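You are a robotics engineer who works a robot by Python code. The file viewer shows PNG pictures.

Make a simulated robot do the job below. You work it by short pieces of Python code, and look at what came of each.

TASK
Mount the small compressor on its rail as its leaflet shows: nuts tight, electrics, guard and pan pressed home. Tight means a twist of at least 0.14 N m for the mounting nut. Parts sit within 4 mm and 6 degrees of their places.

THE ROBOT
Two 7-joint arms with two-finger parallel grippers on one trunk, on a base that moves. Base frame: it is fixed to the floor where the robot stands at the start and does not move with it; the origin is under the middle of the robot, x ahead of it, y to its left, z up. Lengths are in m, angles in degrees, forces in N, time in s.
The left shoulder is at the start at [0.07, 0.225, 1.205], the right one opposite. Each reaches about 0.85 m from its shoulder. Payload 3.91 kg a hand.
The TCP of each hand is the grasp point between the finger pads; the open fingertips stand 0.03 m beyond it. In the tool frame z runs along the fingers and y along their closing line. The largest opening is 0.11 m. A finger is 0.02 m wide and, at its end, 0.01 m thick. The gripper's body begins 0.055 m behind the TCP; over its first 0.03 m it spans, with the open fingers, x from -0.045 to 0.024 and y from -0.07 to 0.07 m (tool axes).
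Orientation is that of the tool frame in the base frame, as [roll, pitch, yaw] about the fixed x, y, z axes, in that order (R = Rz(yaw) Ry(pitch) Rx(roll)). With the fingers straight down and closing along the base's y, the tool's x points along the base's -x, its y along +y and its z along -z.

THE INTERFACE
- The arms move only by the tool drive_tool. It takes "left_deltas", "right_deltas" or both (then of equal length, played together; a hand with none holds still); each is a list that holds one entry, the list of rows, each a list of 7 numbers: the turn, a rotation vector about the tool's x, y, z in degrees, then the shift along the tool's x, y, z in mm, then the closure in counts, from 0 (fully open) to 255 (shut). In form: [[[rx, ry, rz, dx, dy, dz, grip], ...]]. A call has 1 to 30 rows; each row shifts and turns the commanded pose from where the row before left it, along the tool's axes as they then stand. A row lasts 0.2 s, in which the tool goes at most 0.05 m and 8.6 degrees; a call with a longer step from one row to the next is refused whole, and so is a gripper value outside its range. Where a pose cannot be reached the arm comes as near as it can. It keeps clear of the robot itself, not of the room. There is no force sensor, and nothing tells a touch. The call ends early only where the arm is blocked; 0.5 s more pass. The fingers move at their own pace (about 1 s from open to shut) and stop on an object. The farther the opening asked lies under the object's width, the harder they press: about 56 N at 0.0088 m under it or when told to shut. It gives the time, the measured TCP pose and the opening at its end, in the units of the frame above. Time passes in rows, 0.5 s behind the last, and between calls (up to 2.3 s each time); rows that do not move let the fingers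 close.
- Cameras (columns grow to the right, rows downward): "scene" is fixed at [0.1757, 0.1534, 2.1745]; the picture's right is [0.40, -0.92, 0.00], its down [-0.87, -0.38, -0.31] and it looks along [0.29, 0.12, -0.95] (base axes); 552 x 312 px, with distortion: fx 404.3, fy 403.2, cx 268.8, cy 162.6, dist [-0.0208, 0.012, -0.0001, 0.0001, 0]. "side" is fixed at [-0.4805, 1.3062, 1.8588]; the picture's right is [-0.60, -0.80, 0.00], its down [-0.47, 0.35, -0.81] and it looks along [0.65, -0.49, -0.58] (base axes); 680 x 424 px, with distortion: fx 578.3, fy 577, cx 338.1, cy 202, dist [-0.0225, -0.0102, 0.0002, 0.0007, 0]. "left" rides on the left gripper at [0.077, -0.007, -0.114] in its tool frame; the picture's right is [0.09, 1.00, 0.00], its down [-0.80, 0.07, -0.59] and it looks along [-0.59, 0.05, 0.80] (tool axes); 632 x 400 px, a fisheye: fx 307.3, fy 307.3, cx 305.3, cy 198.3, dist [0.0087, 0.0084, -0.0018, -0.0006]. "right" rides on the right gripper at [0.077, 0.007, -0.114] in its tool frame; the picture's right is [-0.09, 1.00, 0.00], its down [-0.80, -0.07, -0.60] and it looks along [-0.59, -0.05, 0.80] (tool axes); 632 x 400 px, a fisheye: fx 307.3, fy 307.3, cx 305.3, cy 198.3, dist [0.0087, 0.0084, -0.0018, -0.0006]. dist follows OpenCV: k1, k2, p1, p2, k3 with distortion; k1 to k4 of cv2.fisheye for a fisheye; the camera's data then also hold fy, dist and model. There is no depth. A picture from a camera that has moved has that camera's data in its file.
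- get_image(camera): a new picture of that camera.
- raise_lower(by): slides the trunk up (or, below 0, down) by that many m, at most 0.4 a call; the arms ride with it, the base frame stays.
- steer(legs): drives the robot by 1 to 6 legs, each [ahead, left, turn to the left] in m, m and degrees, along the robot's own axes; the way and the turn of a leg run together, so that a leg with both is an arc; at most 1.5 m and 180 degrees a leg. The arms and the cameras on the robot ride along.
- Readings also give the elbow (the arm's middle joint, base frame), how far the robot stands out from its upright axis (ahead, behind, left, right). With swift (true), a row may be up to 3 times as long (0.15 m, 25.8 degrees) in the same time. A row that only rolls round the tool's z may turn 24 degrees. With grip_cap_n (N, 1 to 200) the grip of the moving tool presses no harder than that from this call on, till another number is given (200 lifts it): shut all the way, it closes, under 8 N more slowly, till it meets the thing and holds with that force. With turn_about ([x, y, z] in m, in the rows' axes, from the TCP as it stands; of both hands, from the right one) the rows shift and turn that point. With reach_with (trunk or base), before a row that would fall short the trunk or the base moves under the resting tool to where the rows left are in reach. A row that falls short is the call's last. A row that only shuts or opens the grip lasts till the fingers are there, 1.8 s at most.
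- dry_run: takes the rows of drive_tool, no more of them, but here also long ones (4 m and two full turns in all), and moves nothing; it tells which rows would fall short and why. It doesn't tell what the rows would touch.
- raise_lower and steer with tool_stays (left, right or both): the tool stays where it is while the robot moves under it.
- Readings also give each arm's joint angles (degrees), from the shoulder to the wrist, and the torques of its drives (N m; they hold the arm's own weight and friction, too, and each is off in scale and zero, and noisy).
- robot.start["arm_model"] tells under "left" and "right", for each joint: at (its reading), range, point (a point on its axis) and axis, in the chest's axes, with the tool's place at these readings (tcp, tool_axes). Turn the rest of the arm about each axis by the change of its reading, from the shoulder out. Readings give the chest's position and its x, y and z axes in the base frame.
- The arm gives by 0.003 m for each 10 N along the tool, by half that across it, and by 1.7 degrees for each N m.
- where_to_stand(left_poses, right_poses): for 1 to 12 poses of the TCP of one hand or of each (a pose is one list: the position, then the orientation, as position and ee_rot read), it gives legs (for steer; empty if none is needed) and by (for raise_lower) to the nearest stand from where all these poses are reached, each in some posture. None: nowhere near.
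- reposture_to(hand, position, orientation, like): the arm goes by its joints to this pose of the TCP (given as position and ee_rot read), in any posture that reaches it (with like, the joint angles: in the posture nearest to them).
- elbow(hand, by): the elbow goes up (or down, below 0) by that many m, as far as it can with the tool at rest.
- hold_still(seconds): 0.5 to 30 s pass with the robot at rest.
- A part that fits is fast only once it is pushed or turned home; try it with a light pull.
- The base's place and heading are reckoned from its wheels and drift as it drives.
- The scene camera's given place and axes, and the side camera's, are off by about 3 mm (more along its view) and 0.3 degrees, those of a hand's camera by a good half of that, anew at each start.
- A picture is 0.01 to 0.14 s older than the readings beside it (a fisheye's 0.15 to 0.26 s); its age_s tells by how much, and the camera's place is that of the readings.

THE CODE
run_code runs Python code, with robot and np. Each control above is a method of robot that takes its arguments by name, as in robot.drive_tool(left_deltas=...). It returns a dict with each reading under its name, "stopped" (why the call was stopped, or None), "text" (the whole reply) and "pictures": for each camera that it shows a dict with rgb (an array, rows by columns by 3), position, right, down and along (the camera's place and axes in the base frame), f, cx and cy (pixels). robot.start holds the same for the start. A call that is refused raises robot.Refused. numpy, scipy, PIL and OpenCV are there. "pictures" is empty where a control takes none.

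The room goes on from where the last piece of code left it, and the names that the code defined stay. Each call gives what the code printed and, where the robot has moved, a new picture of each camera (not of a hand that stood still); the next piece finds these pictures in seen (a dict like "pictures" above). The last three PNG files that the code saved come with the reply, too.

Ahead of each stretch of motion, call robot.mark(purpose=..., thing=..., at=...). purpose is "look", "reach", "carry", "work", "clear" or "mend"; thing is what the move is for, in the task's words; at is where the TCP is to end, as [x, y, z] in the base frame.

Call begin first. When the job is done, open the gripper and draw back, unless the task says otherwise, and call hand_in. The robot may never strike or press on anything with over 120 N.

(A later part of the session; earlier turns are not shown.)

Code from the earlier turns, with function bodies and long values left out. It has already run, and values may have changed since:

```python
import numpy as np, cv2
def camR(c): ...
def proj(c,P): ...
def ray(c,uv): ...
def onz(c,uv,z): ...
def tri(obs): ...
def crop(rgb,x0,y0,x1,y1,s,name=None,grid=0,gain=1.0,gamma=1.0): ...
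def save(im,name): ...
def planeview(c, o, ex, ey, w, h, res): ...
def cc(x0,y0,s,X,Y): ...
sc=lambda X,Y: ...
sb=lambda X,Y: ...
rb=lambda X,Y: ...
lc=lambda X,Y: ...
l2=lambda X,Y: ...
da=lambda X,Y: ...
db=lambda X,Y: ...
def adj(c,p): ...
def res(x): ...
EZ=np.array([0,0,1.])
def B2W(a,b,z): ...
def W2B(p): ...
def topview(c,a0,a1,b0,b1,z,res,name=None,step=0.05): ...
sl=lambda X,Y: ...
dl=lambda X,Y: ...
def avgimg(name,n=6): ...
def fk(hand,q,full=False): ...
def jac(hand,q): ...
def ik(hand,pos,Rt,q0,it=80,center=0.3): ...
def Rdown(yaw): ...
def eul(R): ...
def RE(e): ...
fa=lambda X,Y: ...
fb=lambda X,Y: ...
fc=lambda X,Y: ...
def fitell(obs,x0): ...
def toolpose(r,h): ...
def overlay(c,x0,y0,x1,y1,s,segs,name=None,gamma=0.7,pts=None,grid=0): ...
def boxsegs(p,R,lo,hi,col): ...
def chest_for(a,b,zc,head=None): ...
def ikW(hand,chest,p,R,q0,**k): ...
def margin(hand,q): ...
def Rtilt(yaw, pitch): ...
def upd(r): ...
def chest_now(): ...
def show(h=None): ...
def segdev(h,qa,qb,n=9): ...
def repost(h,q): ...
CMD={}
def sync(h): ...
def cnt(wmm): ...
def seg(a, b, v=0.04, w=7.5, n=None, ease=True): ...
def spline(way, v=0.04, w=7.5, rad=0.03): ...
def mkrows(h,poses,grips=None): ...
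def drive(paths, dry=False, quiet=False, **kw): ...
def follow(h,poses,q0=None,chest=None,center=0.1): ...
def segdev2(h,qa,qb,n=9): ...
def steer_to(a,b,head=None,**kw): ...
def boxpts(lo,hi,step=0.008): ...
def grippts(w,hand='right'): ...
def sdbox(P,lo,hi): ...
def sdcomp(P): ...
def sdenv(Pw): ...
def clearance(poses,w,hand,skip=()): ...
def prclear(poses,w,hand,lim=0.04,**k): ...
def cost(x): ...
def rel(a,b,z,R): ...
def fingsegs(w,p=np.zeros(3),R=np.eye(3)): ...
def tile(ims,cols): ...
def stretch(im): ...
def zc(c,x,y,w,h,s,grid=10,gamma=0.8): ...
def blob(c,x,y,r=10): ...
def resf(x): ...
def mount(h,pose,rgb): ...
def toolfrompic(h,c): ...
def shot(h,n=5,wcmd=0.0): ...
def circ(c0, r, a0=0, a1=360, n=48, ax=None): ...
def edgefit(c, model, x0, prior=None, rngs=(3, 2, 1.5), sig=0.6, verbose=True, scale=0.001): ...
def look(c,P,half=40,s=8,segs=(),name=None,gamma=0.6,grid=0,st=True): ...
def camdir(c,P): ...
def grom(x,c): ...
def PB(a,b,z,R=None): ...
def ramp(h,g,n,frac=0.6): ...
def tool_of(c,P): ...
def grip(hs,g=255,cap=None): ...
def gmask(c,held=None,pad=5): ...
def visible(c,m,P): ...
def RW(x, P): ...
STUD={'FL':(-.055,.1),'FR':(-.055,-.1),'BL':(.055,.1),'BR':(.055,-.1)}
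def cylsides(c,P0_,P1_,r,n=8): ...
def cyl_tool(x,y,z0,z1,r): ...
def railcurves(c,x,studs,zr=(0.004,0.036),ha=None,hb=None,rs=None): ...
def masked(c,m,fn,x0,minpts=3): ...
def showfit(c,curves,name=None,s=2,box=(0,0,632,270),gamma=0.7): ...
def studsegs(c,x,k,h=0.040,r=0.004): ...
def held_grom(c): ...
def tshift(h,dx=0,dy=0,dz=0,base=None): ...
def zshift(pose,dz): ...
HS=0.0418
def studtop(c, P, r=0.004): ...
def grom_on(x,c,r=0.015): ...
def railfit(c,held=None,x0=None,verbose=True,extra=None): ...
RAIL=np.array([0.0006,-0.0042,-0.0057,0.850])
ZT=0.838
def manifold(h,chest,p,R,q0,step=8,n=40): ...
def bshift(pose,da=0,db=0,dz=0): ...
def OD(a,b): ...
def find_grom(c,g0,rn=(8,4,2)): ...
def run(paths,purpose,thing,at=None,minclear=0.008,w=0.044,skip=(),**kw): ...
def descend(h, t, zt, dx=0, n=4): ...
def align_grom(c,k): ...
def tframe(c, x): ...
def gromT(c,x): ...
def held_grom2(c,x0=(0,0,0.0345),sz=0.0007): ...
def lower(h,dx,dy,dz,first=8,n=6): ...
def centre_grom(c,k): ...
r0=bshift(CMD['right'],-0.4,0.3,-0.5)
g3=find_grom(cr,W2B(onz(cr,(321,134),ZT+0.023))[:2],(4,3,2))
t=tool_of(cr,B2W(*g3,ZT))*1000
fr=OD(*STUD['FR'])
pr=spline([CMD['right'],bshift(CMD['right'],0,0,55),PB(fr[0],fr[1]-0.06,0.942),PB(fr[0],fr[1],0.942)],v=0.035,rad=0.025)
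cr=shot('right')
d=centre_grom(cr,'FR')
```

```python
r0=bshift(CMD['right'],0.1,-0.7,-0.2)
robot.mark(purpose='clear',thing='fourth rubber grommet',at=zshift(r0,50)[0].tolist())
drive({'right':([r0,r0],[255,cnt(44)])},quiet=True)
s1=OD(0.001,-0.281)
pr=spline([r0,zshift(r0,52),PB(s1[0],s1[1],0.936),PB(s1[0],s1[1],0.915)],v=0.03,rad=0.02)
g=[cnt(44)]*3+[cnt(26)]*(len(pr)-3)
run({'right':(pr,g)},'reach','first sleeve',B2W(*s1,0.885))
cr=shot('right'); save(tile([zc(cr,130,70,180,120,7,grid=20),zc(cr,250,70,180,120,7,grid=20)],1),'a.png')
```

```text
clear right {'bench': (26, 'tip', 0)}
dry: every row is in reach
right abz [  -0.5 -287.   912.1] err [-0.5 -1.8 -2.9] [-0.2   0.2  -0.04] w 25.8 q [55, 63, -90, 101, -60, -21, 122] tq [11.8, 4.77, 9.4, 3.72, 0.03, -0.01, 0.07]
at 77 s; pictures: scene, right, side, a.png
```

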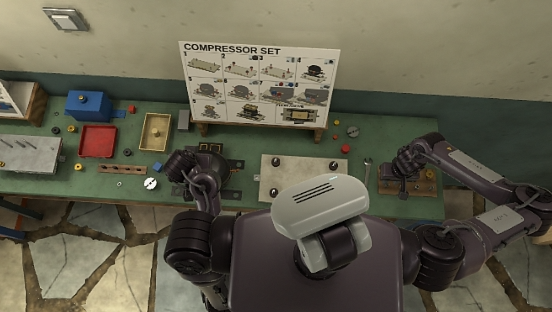

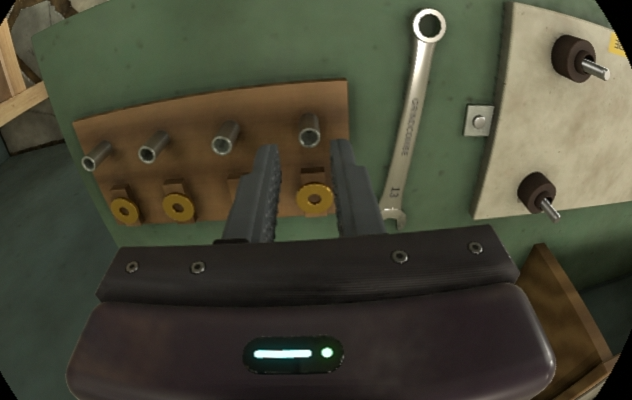

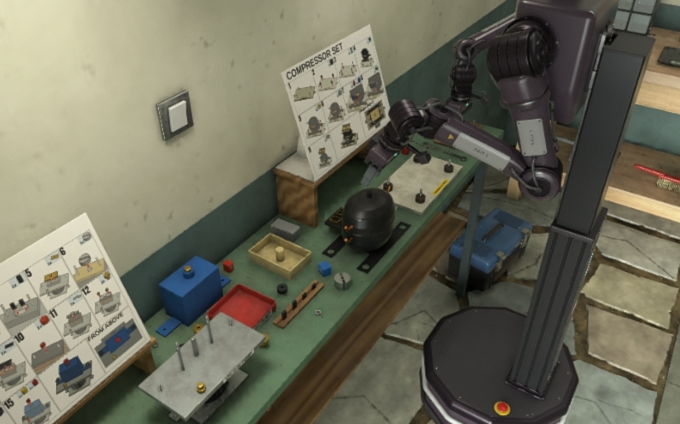

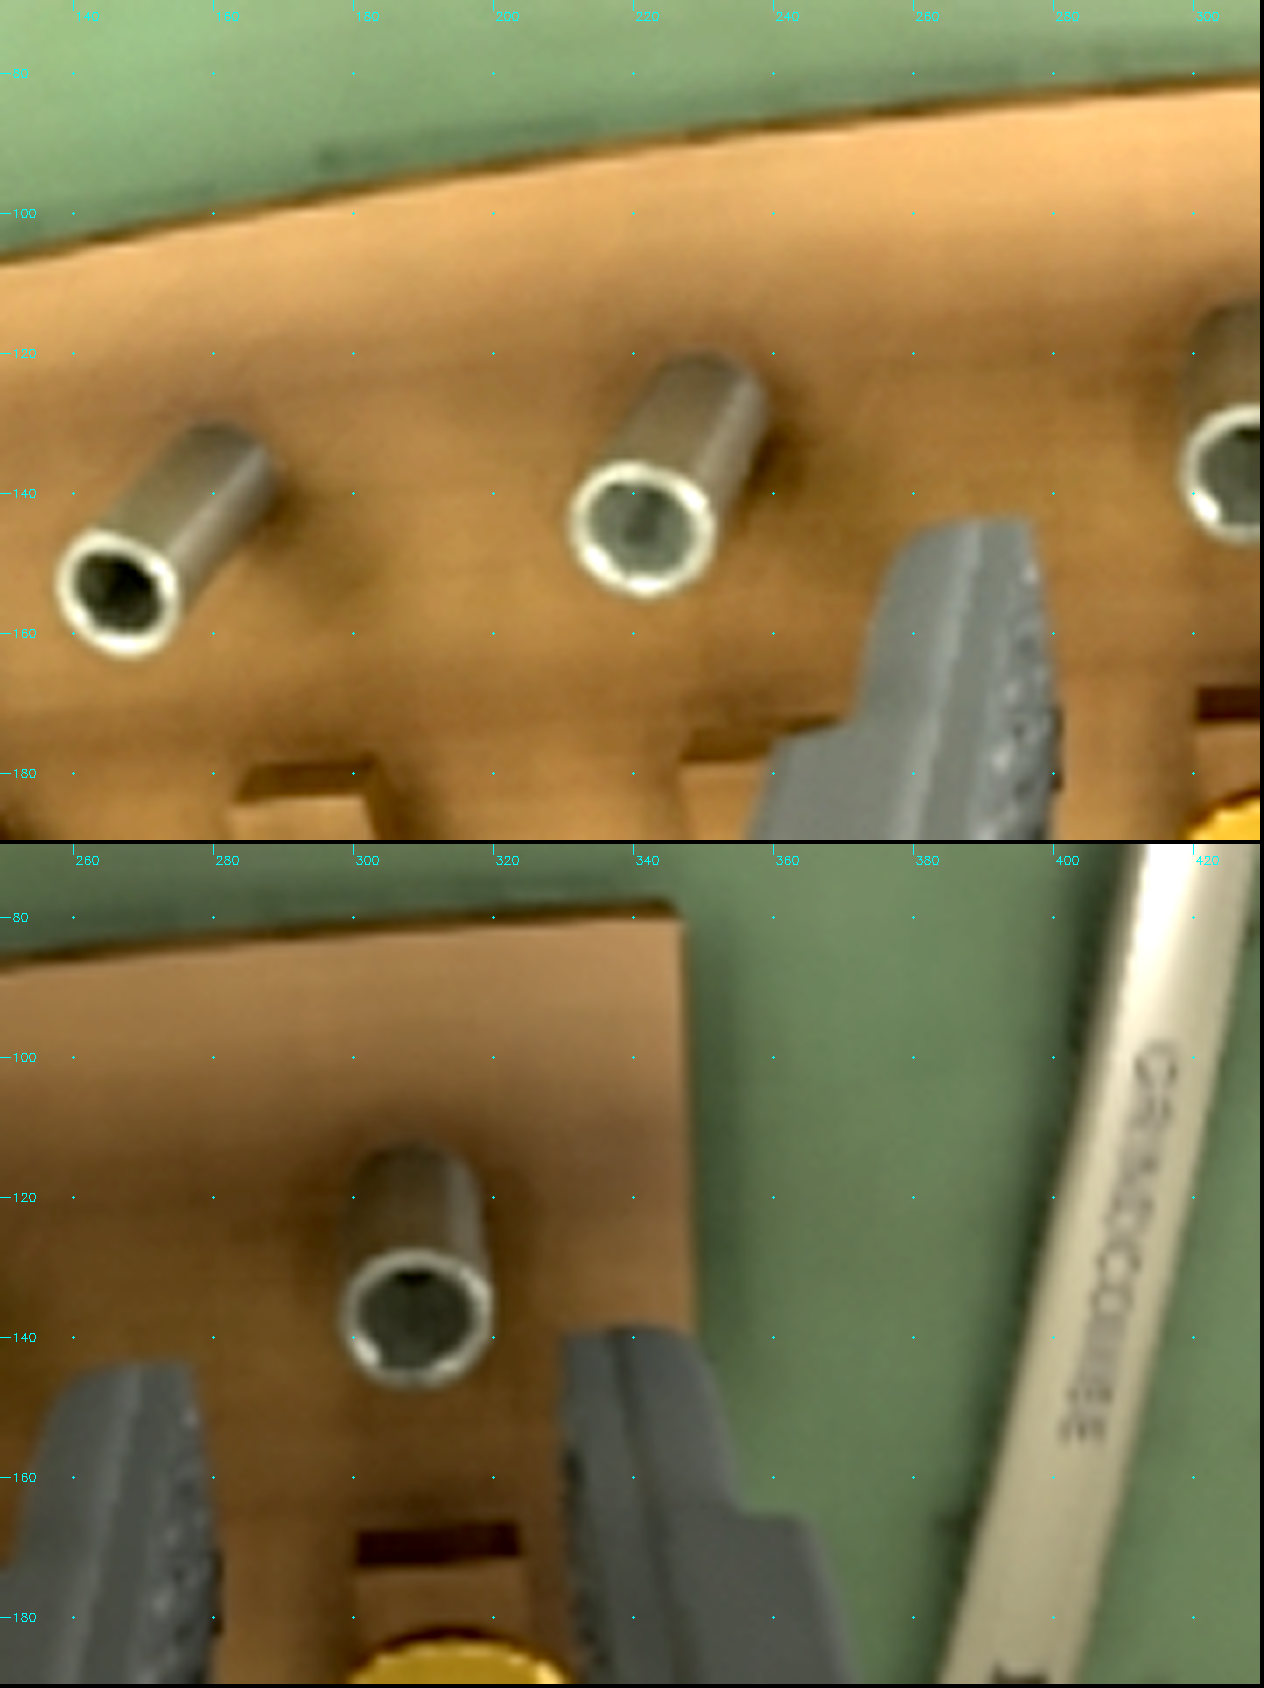

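```python
def sleeve(c,a,b,z0,H,ro,ri,base=True):
    P=B2W(a,b,z0); d=camdir(c,P); out=[(circ(P+EZ*H,ro,0,345,24),-1),(circ(P+EZ*H,ri,0,345,24),1)]
    if base: out.append((circ(P,ro,d-70,d+70,10),0))
    return out
tops=[(309,137.3),(221.3,145),(146.7,154.3),(89,163)]
S0=[W2B(onz(cr,uv,0.869)) for uv in tops]; print(np.round(S0,4))
uv=proj(cr,circ(B2W(*S0[0]),0.006,0,90,4)); print(uv)
def mod(x):
    out=[]
    for i in range(4): out+=[(m[0],0) for m in sleeve(cr,x[2*i],x[2*i+1],x[8],x[9],x[10],x[11])]
    return out
x=edgefit(cr,mod,np.r_[np.array(S0)[:,:2].ravel(),0.844,0.025,0.006,0.0044],prior=lambda x:[(x[8]-0.844)/0.0001],rngs=(1.2,1.0,0.8),sig=0.3); print((x*1000).round(2))
SL=x[:8].reshape(4,2).copy()
save(tile([look(cr,B2W(x[2*i],x[2*i+1],0.858),30,9,mod(x)) for i in range(4)],2),'a.png')
# the board's height, from its side
c=cr; print([ (W2B(onz(c,(346.5,80.5),z))).round(4) for z in(0.842,0.844,0.846)],W2B(onz(c,(345,77.7),ZT)).round(4))
```

```text
[[-0.0058 -0.2842  0.869 ]
 [-0.0062 -0.3351  0.869 ]
 [-0.0065 -0.3859  0.869 ]
 [-0.0069 -0.4361  0.869 ]]
[[309.83735093 146.79278171]
 [314.99174493 145.14318973]
 [318.59924506 141.39870859]
 [319.6857374  136.50377553]]
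  fit rms px 0.26 used [24, 22, 9, 24, 24, 9, 24, 24, 6, 24, 24, 7]
[  -5.52 -284.19   -5.83 -335.42   -6.13 -386.65   -6.4  -437.73  844.     24.33    6.14    4.48]
[array([-0.03 , -0.259,  0.842]), array([-0.0306, -0.2593,  0.844 ]), array([-0.0311, -0.2595,  0.846 ])] [-0.0309 -0.2594  0.838 ]
at 77 s; pictures: a.png
```

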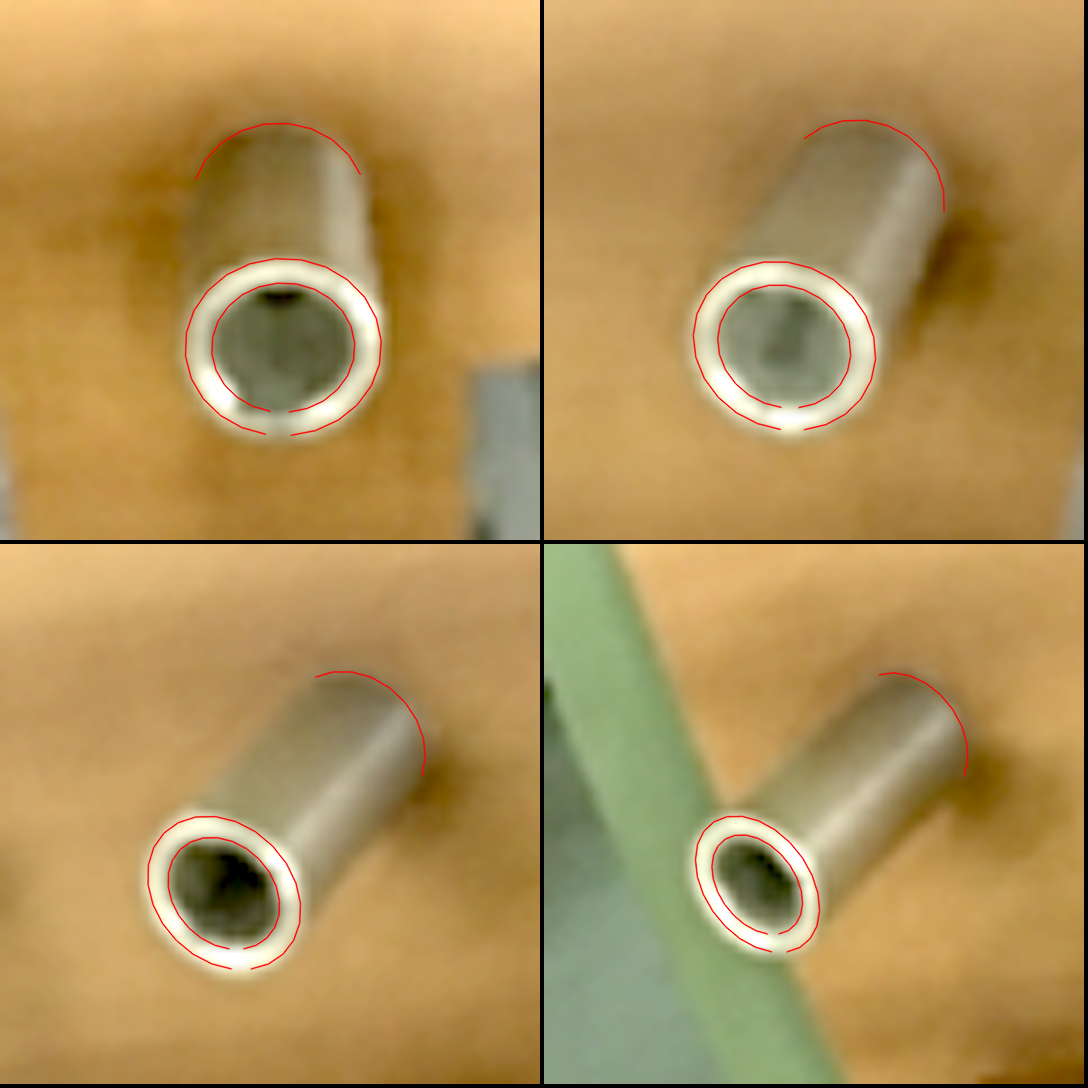

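```python
ZS=0.871
SL=np.array([W2B(onz(cr,proj(cr,B2W(*SL[i],0.844+x[9]))[0],ZS))[:2] for i in range(4)]); print(SL.round(4))
t=tool_of(cr,B2W(*SL[0],ZS))*1000; print(t)
run({'right':(descend('right',t,20.5,n=3),None)},'reach','first sleeve',w=0.026)
c0=shot('right')
grip(['right'],255,15)
br=OD(*STUD['BR'])
pr=spline([CMD['right'],bshift(CMD['right'],0,0,55),PB(br[0],br[1]-0.02,0.955),PB(br[0],br[1],0.952),PB(br[0],br[1],0.944)],v=0.03,rad=0.015)
run({'right':(pr,255)},'carry','first sleeve',B2W(*br,0.904),w=0.012)
cr=shot('right')
save(tile([zc(c0,265,110,80,100,8),zc(cr,265,90,80,120,8)],2),'a.png')
```

```text
[[-0.0068 -0.2841]
 [-0.0071 -0.3345]
 [-0.0074 -0.3849]
 [-0.0076 -0.4351]]
[ 6.21286414  2.84597203 42.10833356]
clear right {'bench': (23, 'tip', 3)}
dry: every row is in reach
right abz [  -6.1 -283.4  891.3] err [ 0.1 -1.  -2.1] [-0.1   0.2  -0.04] w 25.8 q [52, 62, -91, 99, -57, -22, 121] tq [12.6, 4.28, 9.22, 3.92, -0.07, 0.05, 0.14]
right abz [  -5.6 -283.5  891.7] err [ 0.6 -1.2 -1.7] [-0.3  -0.    0.06] w 10.9 q [52, 62, -91, 99, -57, -22, 120] tq [11.69, 3.66, 8.26, 3.67, 0.02, 0.22, 0.03]
clear right {'stand': (24, 'body', 9)}
dry: every row is in reach
right abz [  56.  -104.1  942.5] err [ 1.   0.4 -1.5] [-0.3   0.1   0.06] w 10.8 q [65, 33, -93, 92, -73, -22, 146] tq [16.57, 0.11, 10.87, 3.41, 0.06, 0.04, 0.1]
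at 83 s; pictures: scene, right, side, a.png
```

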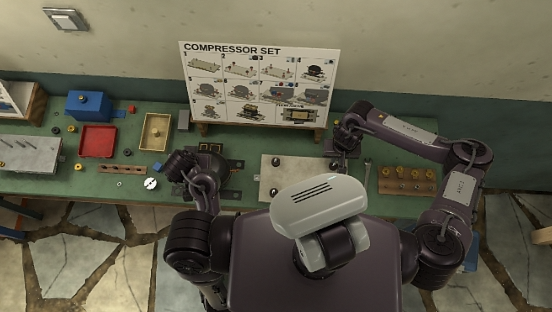

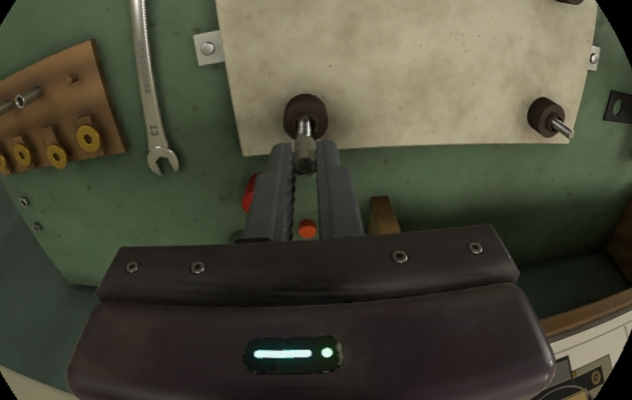

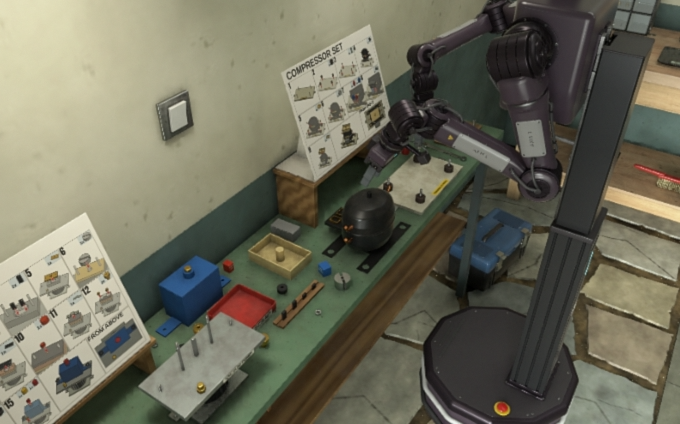

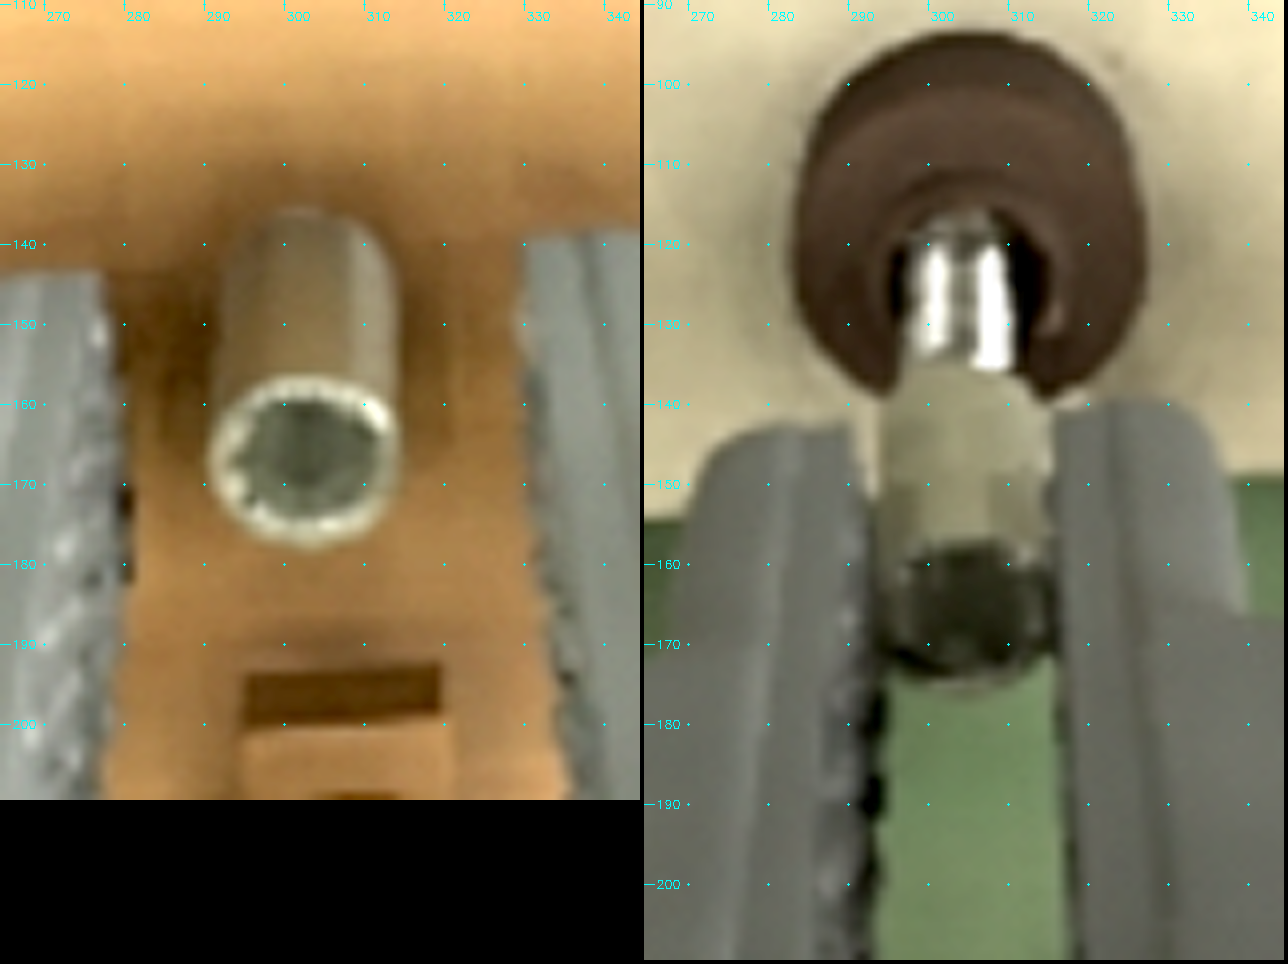

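```python
def sleeveT(c,x,H=0.025,r=0.006):
    P,e1,e2,u=tframe(c,x); ax=(e1,e2)
    return [circ(P,r,-60,60,12,ax),circ(P+u*H,r,125,235,12,ax)]
def held_sleeve(c,zb=0.0455):
    x=edgefit(c,lambda x:sleeveT(c,[x[0],0,zb,0,x[1]]),[0,0],prior=lambda x:[x[1]/0.03],rngs=(2.5,1.5),scale=[1e-3,0.05],sig=0.4); print('sleeve x',round(x[0]*1000,2),'tilt',round(np.degrees(x[1]),1)); return np.array([x[0],0,zb,0,x[1]])
def grom_ref(c,x,z):
    P=B2W(x[0],x[1],z); d=camdir(c,P); return [circ(P,0.015,d-70,d+70,20),circ(P+EZ*0.017,0.015,d+90,d+135,8),circ(P+EZ*0.017,0.015,d+225,d+270,8)]
BIAS=np.array([0.0004,0,0])
def align_sleeve(c,k,zb=0.0455):
    x,mod=railfit(c,cyl_tool(0,0,0.02,0.047,0.007),extra=[circ(RW(RAIL,[*STUD[j],z])[0],0.018) for j in STUD for z in(0,0.02,0.04)]); print('rail',(x*1000).round(2))
    s=W2B(RW(x,[*STUD[k],HS])[0])+BIAS
    g=edgefit(c,lambda y:grom_ref(c,y,x[3]),s[:2],rngs=(3,2)); print('stud',(s*1000).round(2),'grommet',(g*1000).round(2))
    h=held_sleeve(c,zb); st=tool_of(c,B2W(*s))*1000; print('stud top in tool',st.round(2),'grommet in tool',(tool_of(c,B2W(*g,s[2]))*1000).round(2))
    P=B2W(*s); segs=sleeveT(c,h)+grom_ref(c,g,x[3])+cylsides(c,P-EZ*0.019,P-EZ*0.001,0.004)+[circ(P,0.003)]
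    save(tile([look(c,P,45,7,segs),look(c,P,45,7)],2),'a.png'); return st-h[:3]*1000
x=edgefit(c0,lambda x:[m[0] for m in sleeve(c0,x[0],x[1],ZS-x[2],x[2],0.006,0.0044)],[*W2B(onz(c0,(302.7,167),ZS))[:2],0.025],rngs=(1.5,1),sig=0.3); print((x*1000).round(2),tool_of(c0,B2W(x[0],x[1],ZS))*1000)
d=align_sleeve(cr,'BR'); print(d)
```

```text
fit rms px 0.32 used [24, 21, 8]
[  -6.36 -284.51   25.  ] [ 0.00362537 -0.98007261 20.51154204]
  fit rms px 0.13 used [40, 9, 16, 3]
rail [ -0.75  -3.57  -7.17 849.92]
  fit rms px 0.24 used [20, 8, 8]
stud [  53.93 -103.97  891.72] grommet [  53.42 -103.27]
  fit rms px 0.5 used [10, 8]
sleeve x 0.57 tilt 0.1
stud top in tool [ 1.05 -0.26 51.24] grommet in tool [ 1.56  0.43 51.24]
[ 0.48148766 -0.26415502  5.74012118]
at 83 s; pictures: a.png
```

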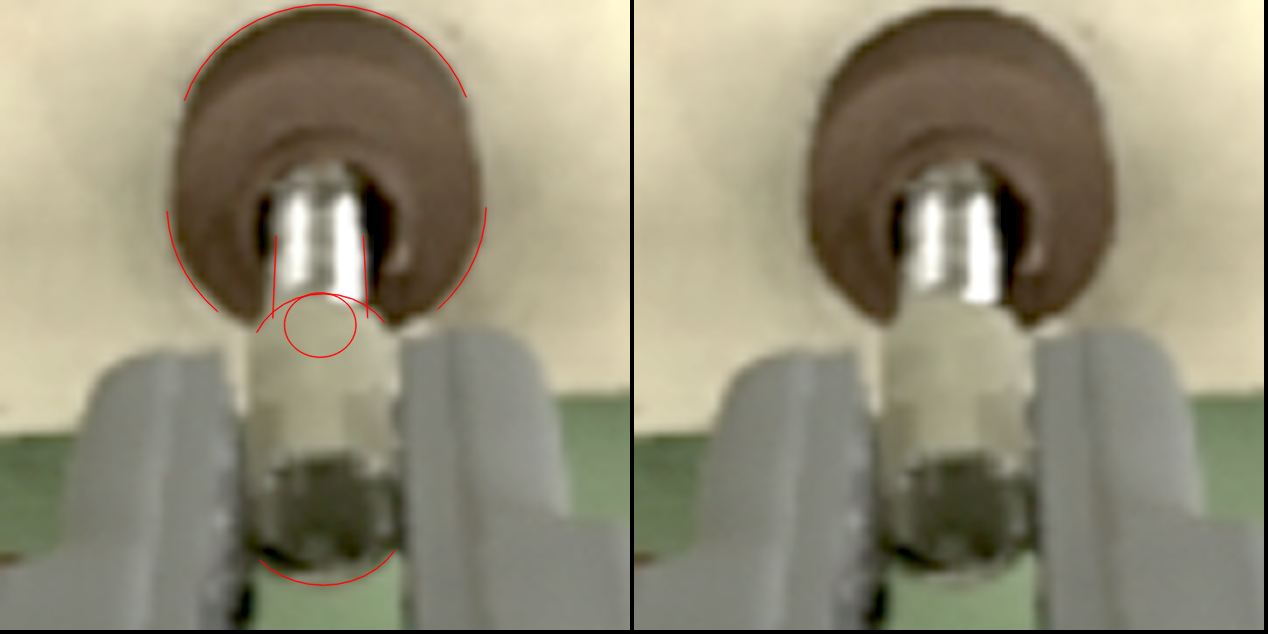

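```python
a=tshift('right',0.7,-0.6,2); b=tshift('right',0.7,-0.6,21)
robot.mark(purpose='carry',thing='first sleeve',at=tshift('right',0.7,-0.6,39)[0].tolist())
drive({'right':([a]+seg(a,b,n=5),255)})
cr=shot('right'); zc_=zc(cr,265,100,80,100,8); save(zc_,'a.png'); held_sleeve(cr)
```

```text
right abz [  53.9 -105.1  921.3] err [-0.4 -0.  -1.7] [-0.3   0.1  -0.14] w 10.8 q [63, 32, -94, 89, -70, -23, 143] tq [16.32, 0.18, 9.85, 3.54, -0.13, 0.23, 0.09]
  fit rms px 0.63 used [12, 7]
sleeve x 0.68 tilt -1.2
at 84 s; pictures: scene, right, side, a.png
```

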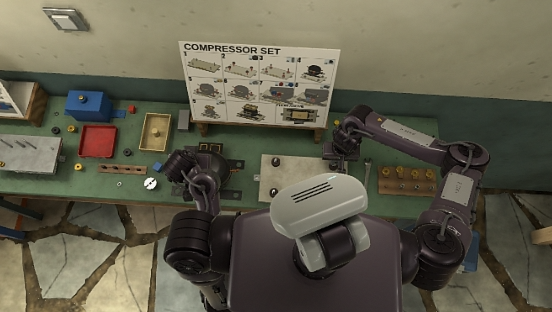

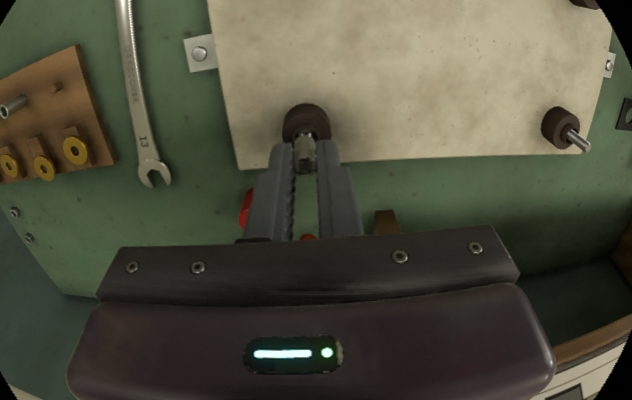

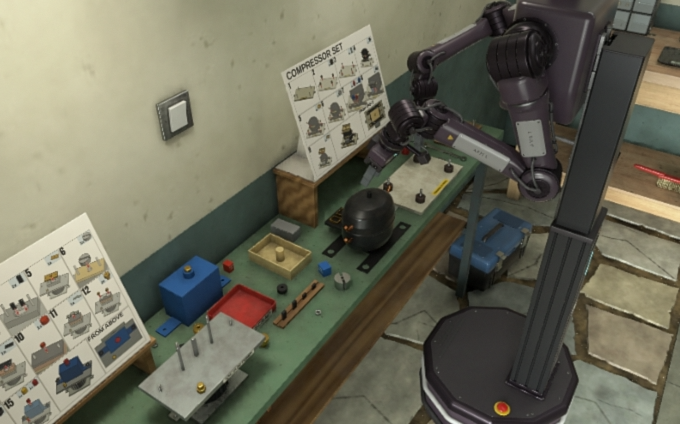

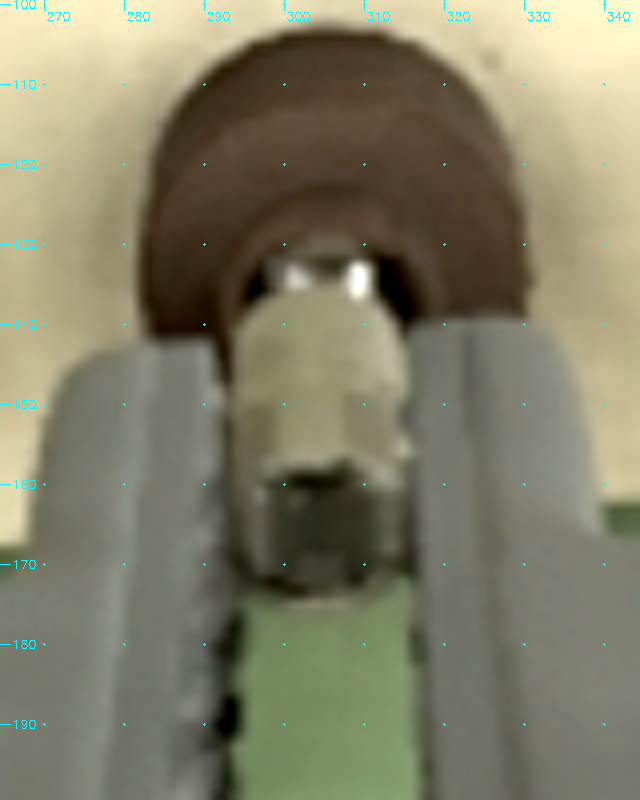

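```python
a=tshift('right',0.2,0.4,2); b=tshift('right',0.2,0.4,17)
drive({'right':([a]+seg(a,b,n=5),255)})
cr=shot('right'); save(zc(cr,265,100,80,100,8),'a.png'); held_sleeve(cr)
```

```text
right abz [  55.6 -104.7  907.6] err [1.4 0.  1.6] [-0.1  -0.1  -0.14] w 11.6 q [62, 31, -94, 87, -69, -23, 142] tq [12.73, 0.78, 6.67, 2.96, 0.35, 0.15, 0.08]
  fit rms px 0.48 used [3, 7]
sleeve x -1.97 tilt -7.5
at 86 s; pictures: scene, right, side, a.png
```

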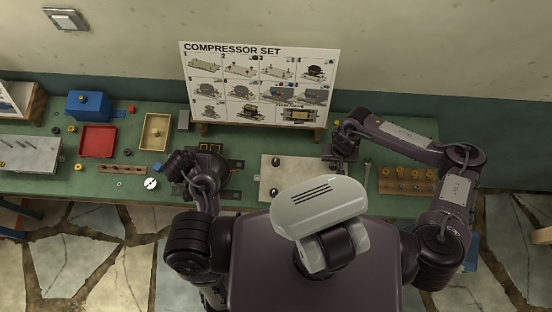

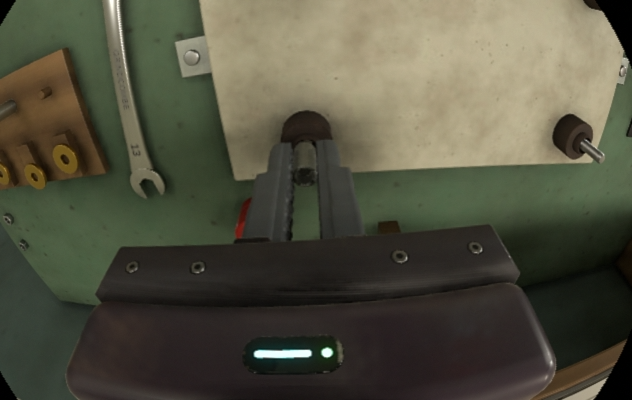

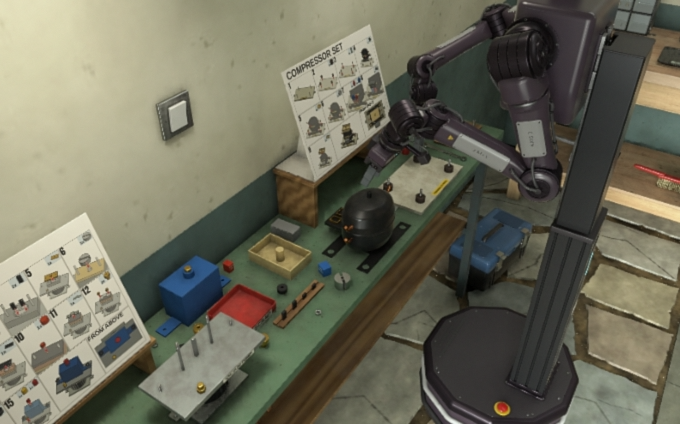

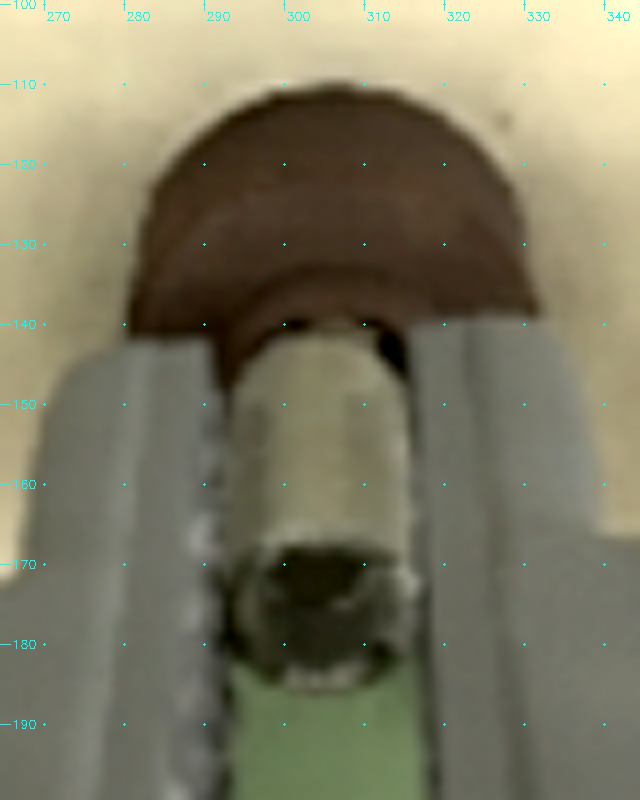

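```python
a=tshift('right',0.4,0.3,-3.0); b=tshift('right',0.9,0.7,-3.0); c_=tshift('right',0.9,0.7,0)
robot.mark(purpose='mend',thing='first sleeve',at=c_[0].tolist())
drive({'right':([a,b,seg(b,c_,n=2)[0],c_],255)})
cr=shot('right'); save(zc(cr,265,100,80,100,8),'a.png')
```

```text
right abz [  55.5 -104.6  907.6] err [ 2.3 -0.6  1.6] [-0.   -0.4  -0.04] w 11.4 q [61, 31, -94, 87, -69, -24, 142] tq [11.4, -0.8, 6.23, 3.81, 0.07, 0.72, 0.03]
at 87 s; pictures: scene, side, a.png
```

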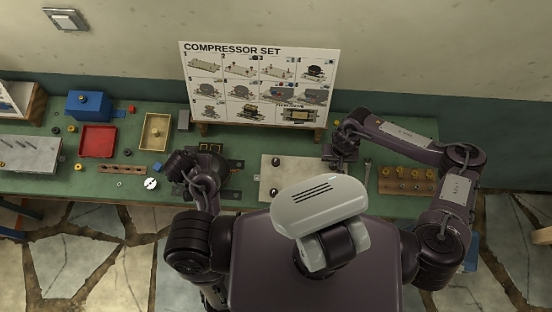

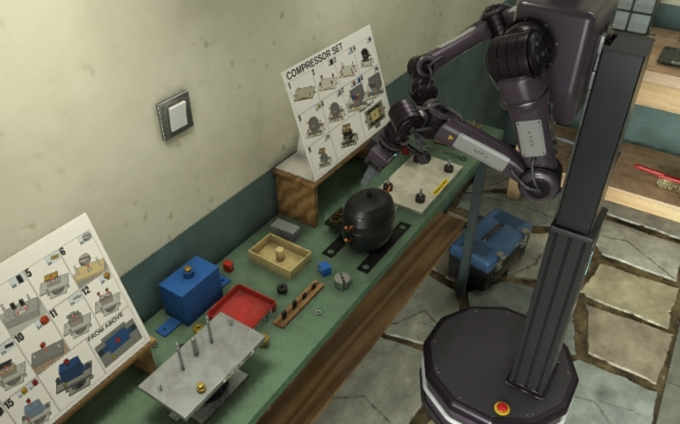

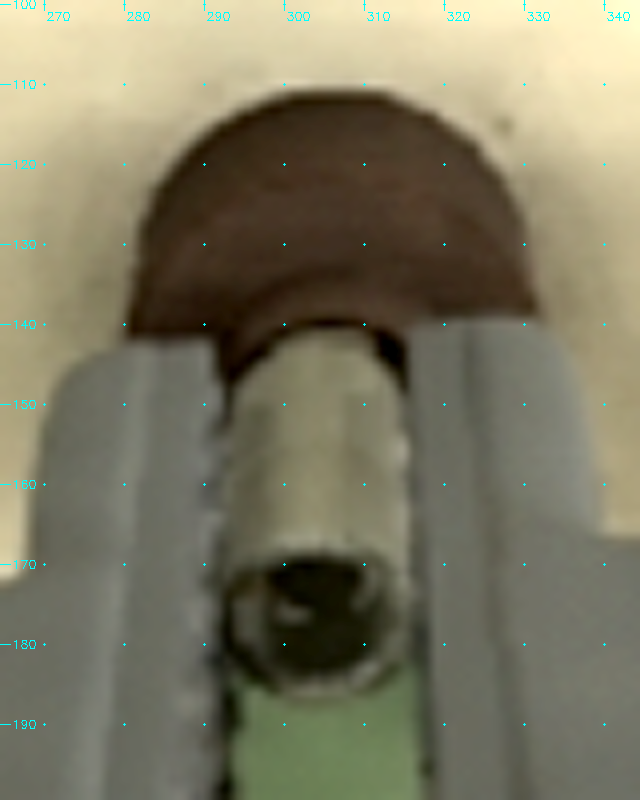

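```python
a=tshift('right',-0.9,-0.7,-1.5); b=tshift('right',-0.9,-0.7,16)
robot.mark(purpose='mend',thing='rubber grommet under the first sleeve',at=b[0].tolist())
drive({'right':([a,a]+seg(a,b,n=3),[255,cnt(38)]+[cnt(38)]*3)})
cr=shot('right'); save(zc(cr,260,110,90,110,8),'a.png')
```

```text
right abz [  54.5 -105.   887.5] err [ 0.4 -0.3 -2.5] [ 0.    0.2  -0.04] w 38.1 q [60, 30, -95, 84, -66, -24, 140] tq [16.49, 1.05, 9.9, 4.1, -0.02, 0.02, 0.11]
at 89 s; pictures: scene, right, side, a.png
```

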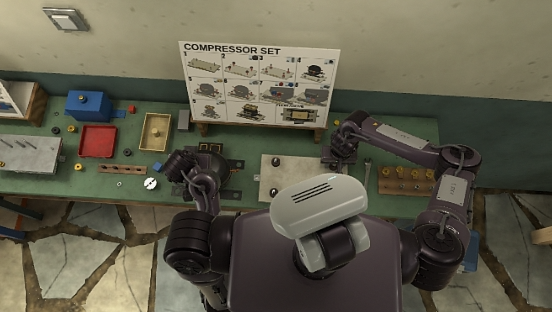

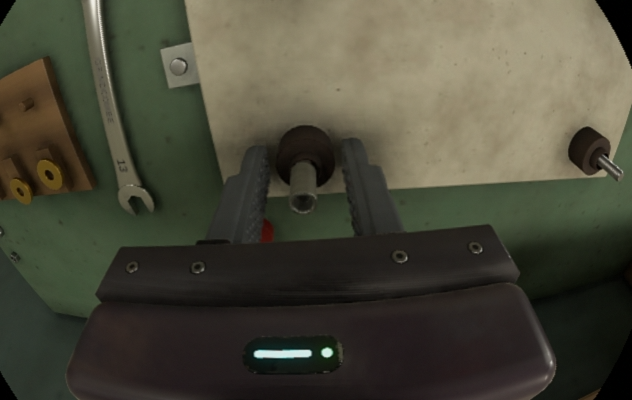

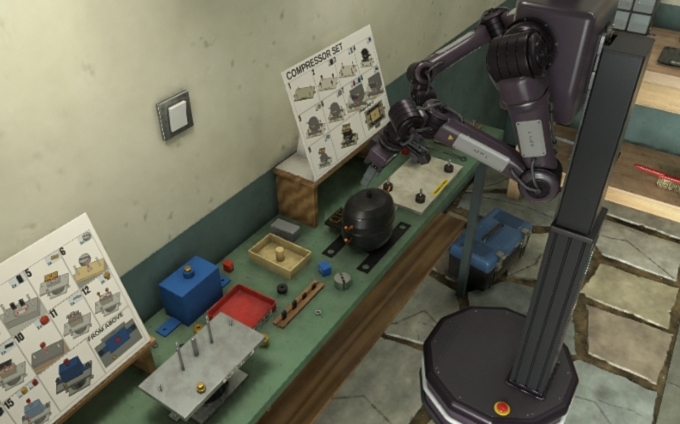

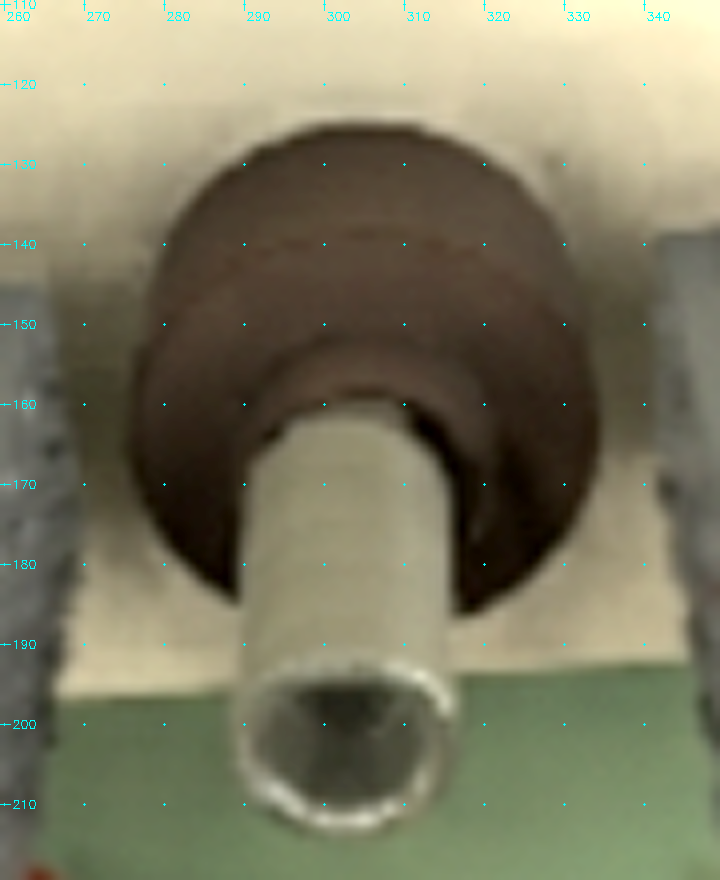

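```python
def ecc(c,k,zs=0.048,name='a.png',uv=None):
    x,mod=railfit(c,cyl_tool(0,0,-0.01,0.04,0.017),extra=[circ(RW(RAIL,[*STUD[j],z])[0],0.018) for j in STUD for z in(0,0.02,0.04)],verbose=False)
    s=W2B(RW(x,[*STUD[k],zs])[0])+BIAS
    g=edgefit(c,lambda y:grom_ref(c,y,x[3]),s[:2],rngs=(3,2),verbose=False)
    ring=lambda y:[circ(B2W(y[0],y[1],s[2]),0.006,0,345,24),circ(B2W(y[0],y[1],s[2]),0.0045,0,345,24)]
    t=edgefit(c,ring,s[:2] if uv is None else W2B(onz(c,uv,s[2]))[:2],rngs=(1.5,1),sig=0.4,verbose=False)
    T=lambda v:(tool_of(c,B2W(v[0],v[1],x[3]))*1000).round(2); print('in tool: stud',T(s),'grommet',T(g),'sleeve',T(t))
    look(c,B2W(s[0],s[1],0.875),55,7,ring(t)+grom_ref(c,g,x[3]),name); return T(s),T(g),T(t)
s_,g_,t_=ecc(cr,'BR',uv=(302.3,202.7))
```

```text
in tool: stud [ 0.21 -0.52 38.06] grommet [ 0.66  0.18 38.07] sleeve [ 0.8  -0.95 38.07]
at 89 s; pictures: a.png
```

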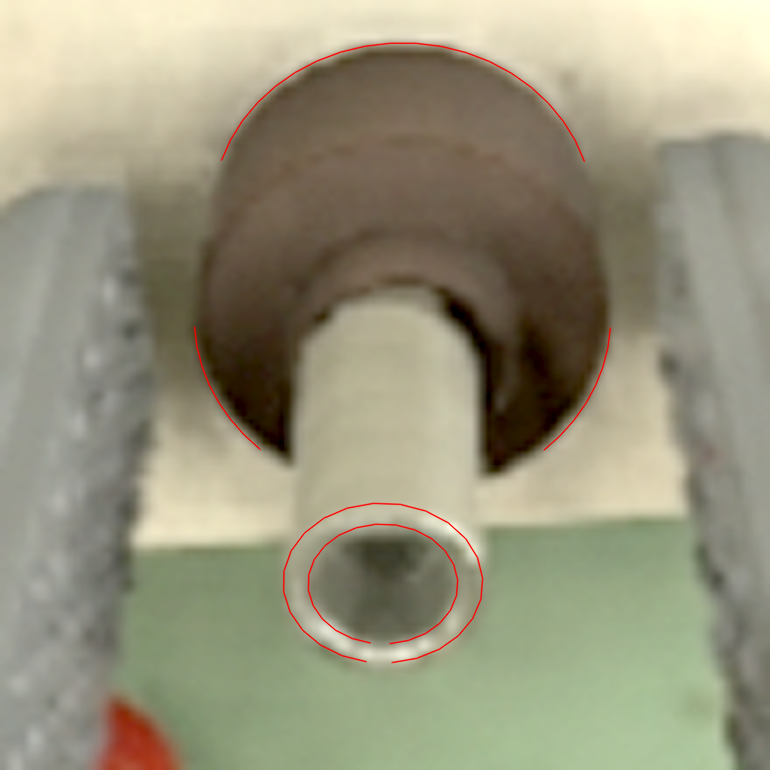

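```python
drive({'right':([tshift('right',0,-0.3,0)],None)},quiet=True) if False else None
grip(['right'],255,12)
a=tshift('right',-0.3,-0.5,0); b=tshift('right',-0.7,-1.1,0)
drive({'right':([a,b],255)})
cr=shot('right'); save(zc(cr,260,110,90,110,8),'a.png')
```

```text
right abz [  54.6 -105.2  887.7] err [ 0.4 -0.4 -2.3] [-0.1  -0.1  -0.04] w 28.6 q [60, 30, -95, 84, -66, -24, 140] tq [16.5, 0.04, 9.75, 4.1, -0.12, 0.02, 0.1]
right abz [  54.5 -104.8  887.7] err [-0.4  1.  -2.3] [-0.1   0.   -0.04] w 28.6 q [60, 30, -95, 84, -66, -24, 140] tq [17.54, 1.01, 10.23, 3.83, -0.1, 0.08, 0.13]
at 91 s; pictures: scene, right, side, a.png
```

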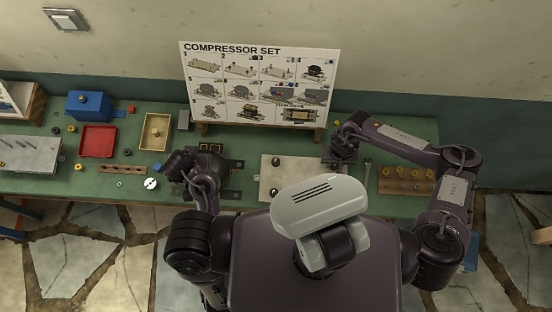

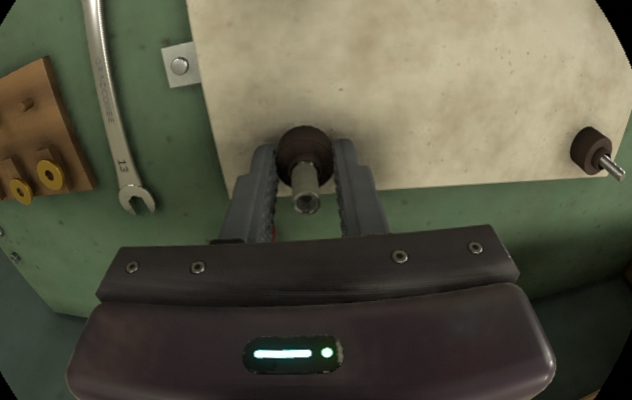

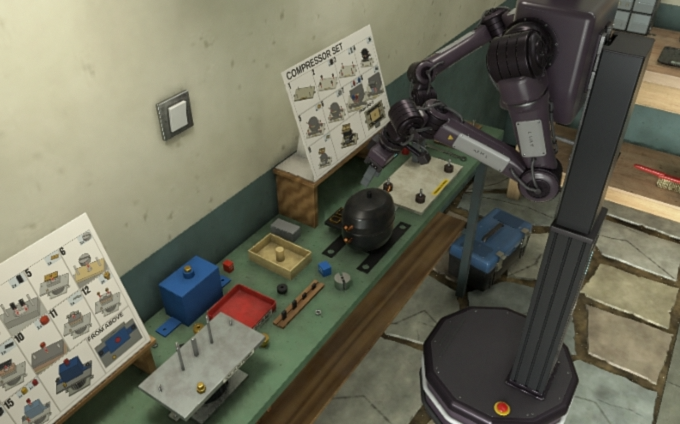

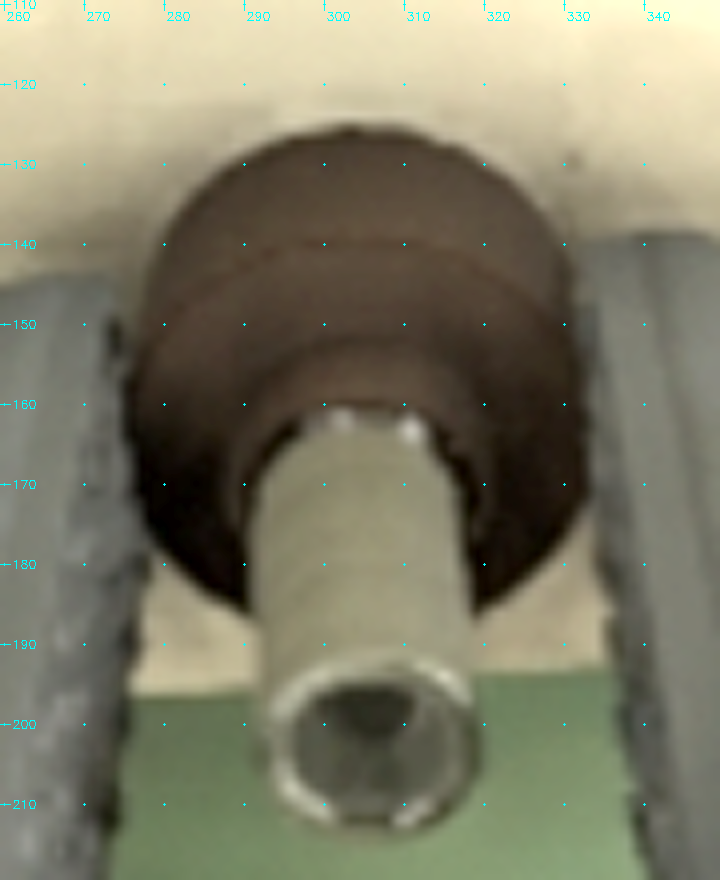

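```python
a=tshift('right',-0.6,0.1,0); b=tshift('right',-1.2,0.2,0)
drive({'right':([a,b],255)})
cr=shot('right'); save(zc(cr,260,110,90,110,8),'a.png')
```

```text
right abz [  54.5 -105.8  887.9] err [-1.5 -0.2 -2.1] [-0.1   0.   -0.04] w 28.6 q [60, 30, -95, 84, -66, -24, 140] tq [17.26, -0.05, 10.29, 3.4, -0.13, 0.1, 0.07]
at 92 s; pictures: scene, side, a.png
```

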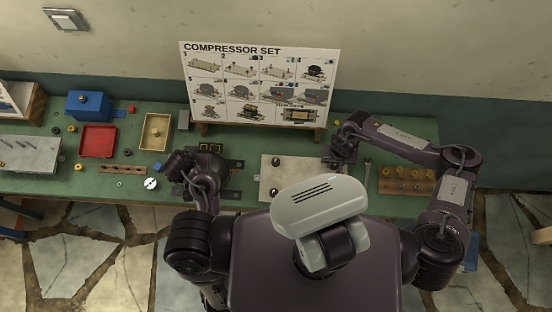

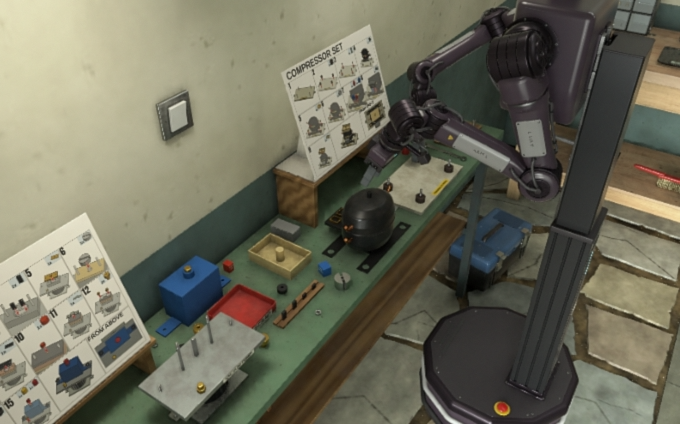

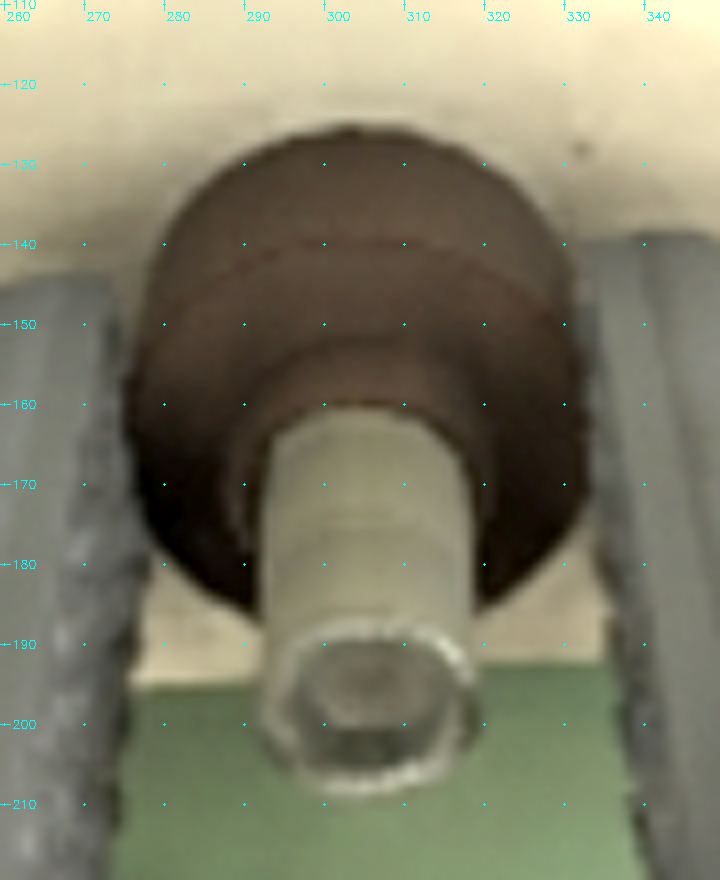

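```python
grip(['right'],cnt(38))
cr=shot('right'); save(zc(cr,260,110,90,110,8),'a.png')
```

```text
right abz [  54.8 -105.8  887.7] err [-1.3 -0.1 -2.3] [-0.1   0.   -0.04] w 37.5 q [60, 30, -95, 84, -66, -24, 139] tq [17.42, 0.95, 10.27, 3.78, -0.07, 0.03, 0.02]
at 93 s; pictures: scene, right, side, a.png
```

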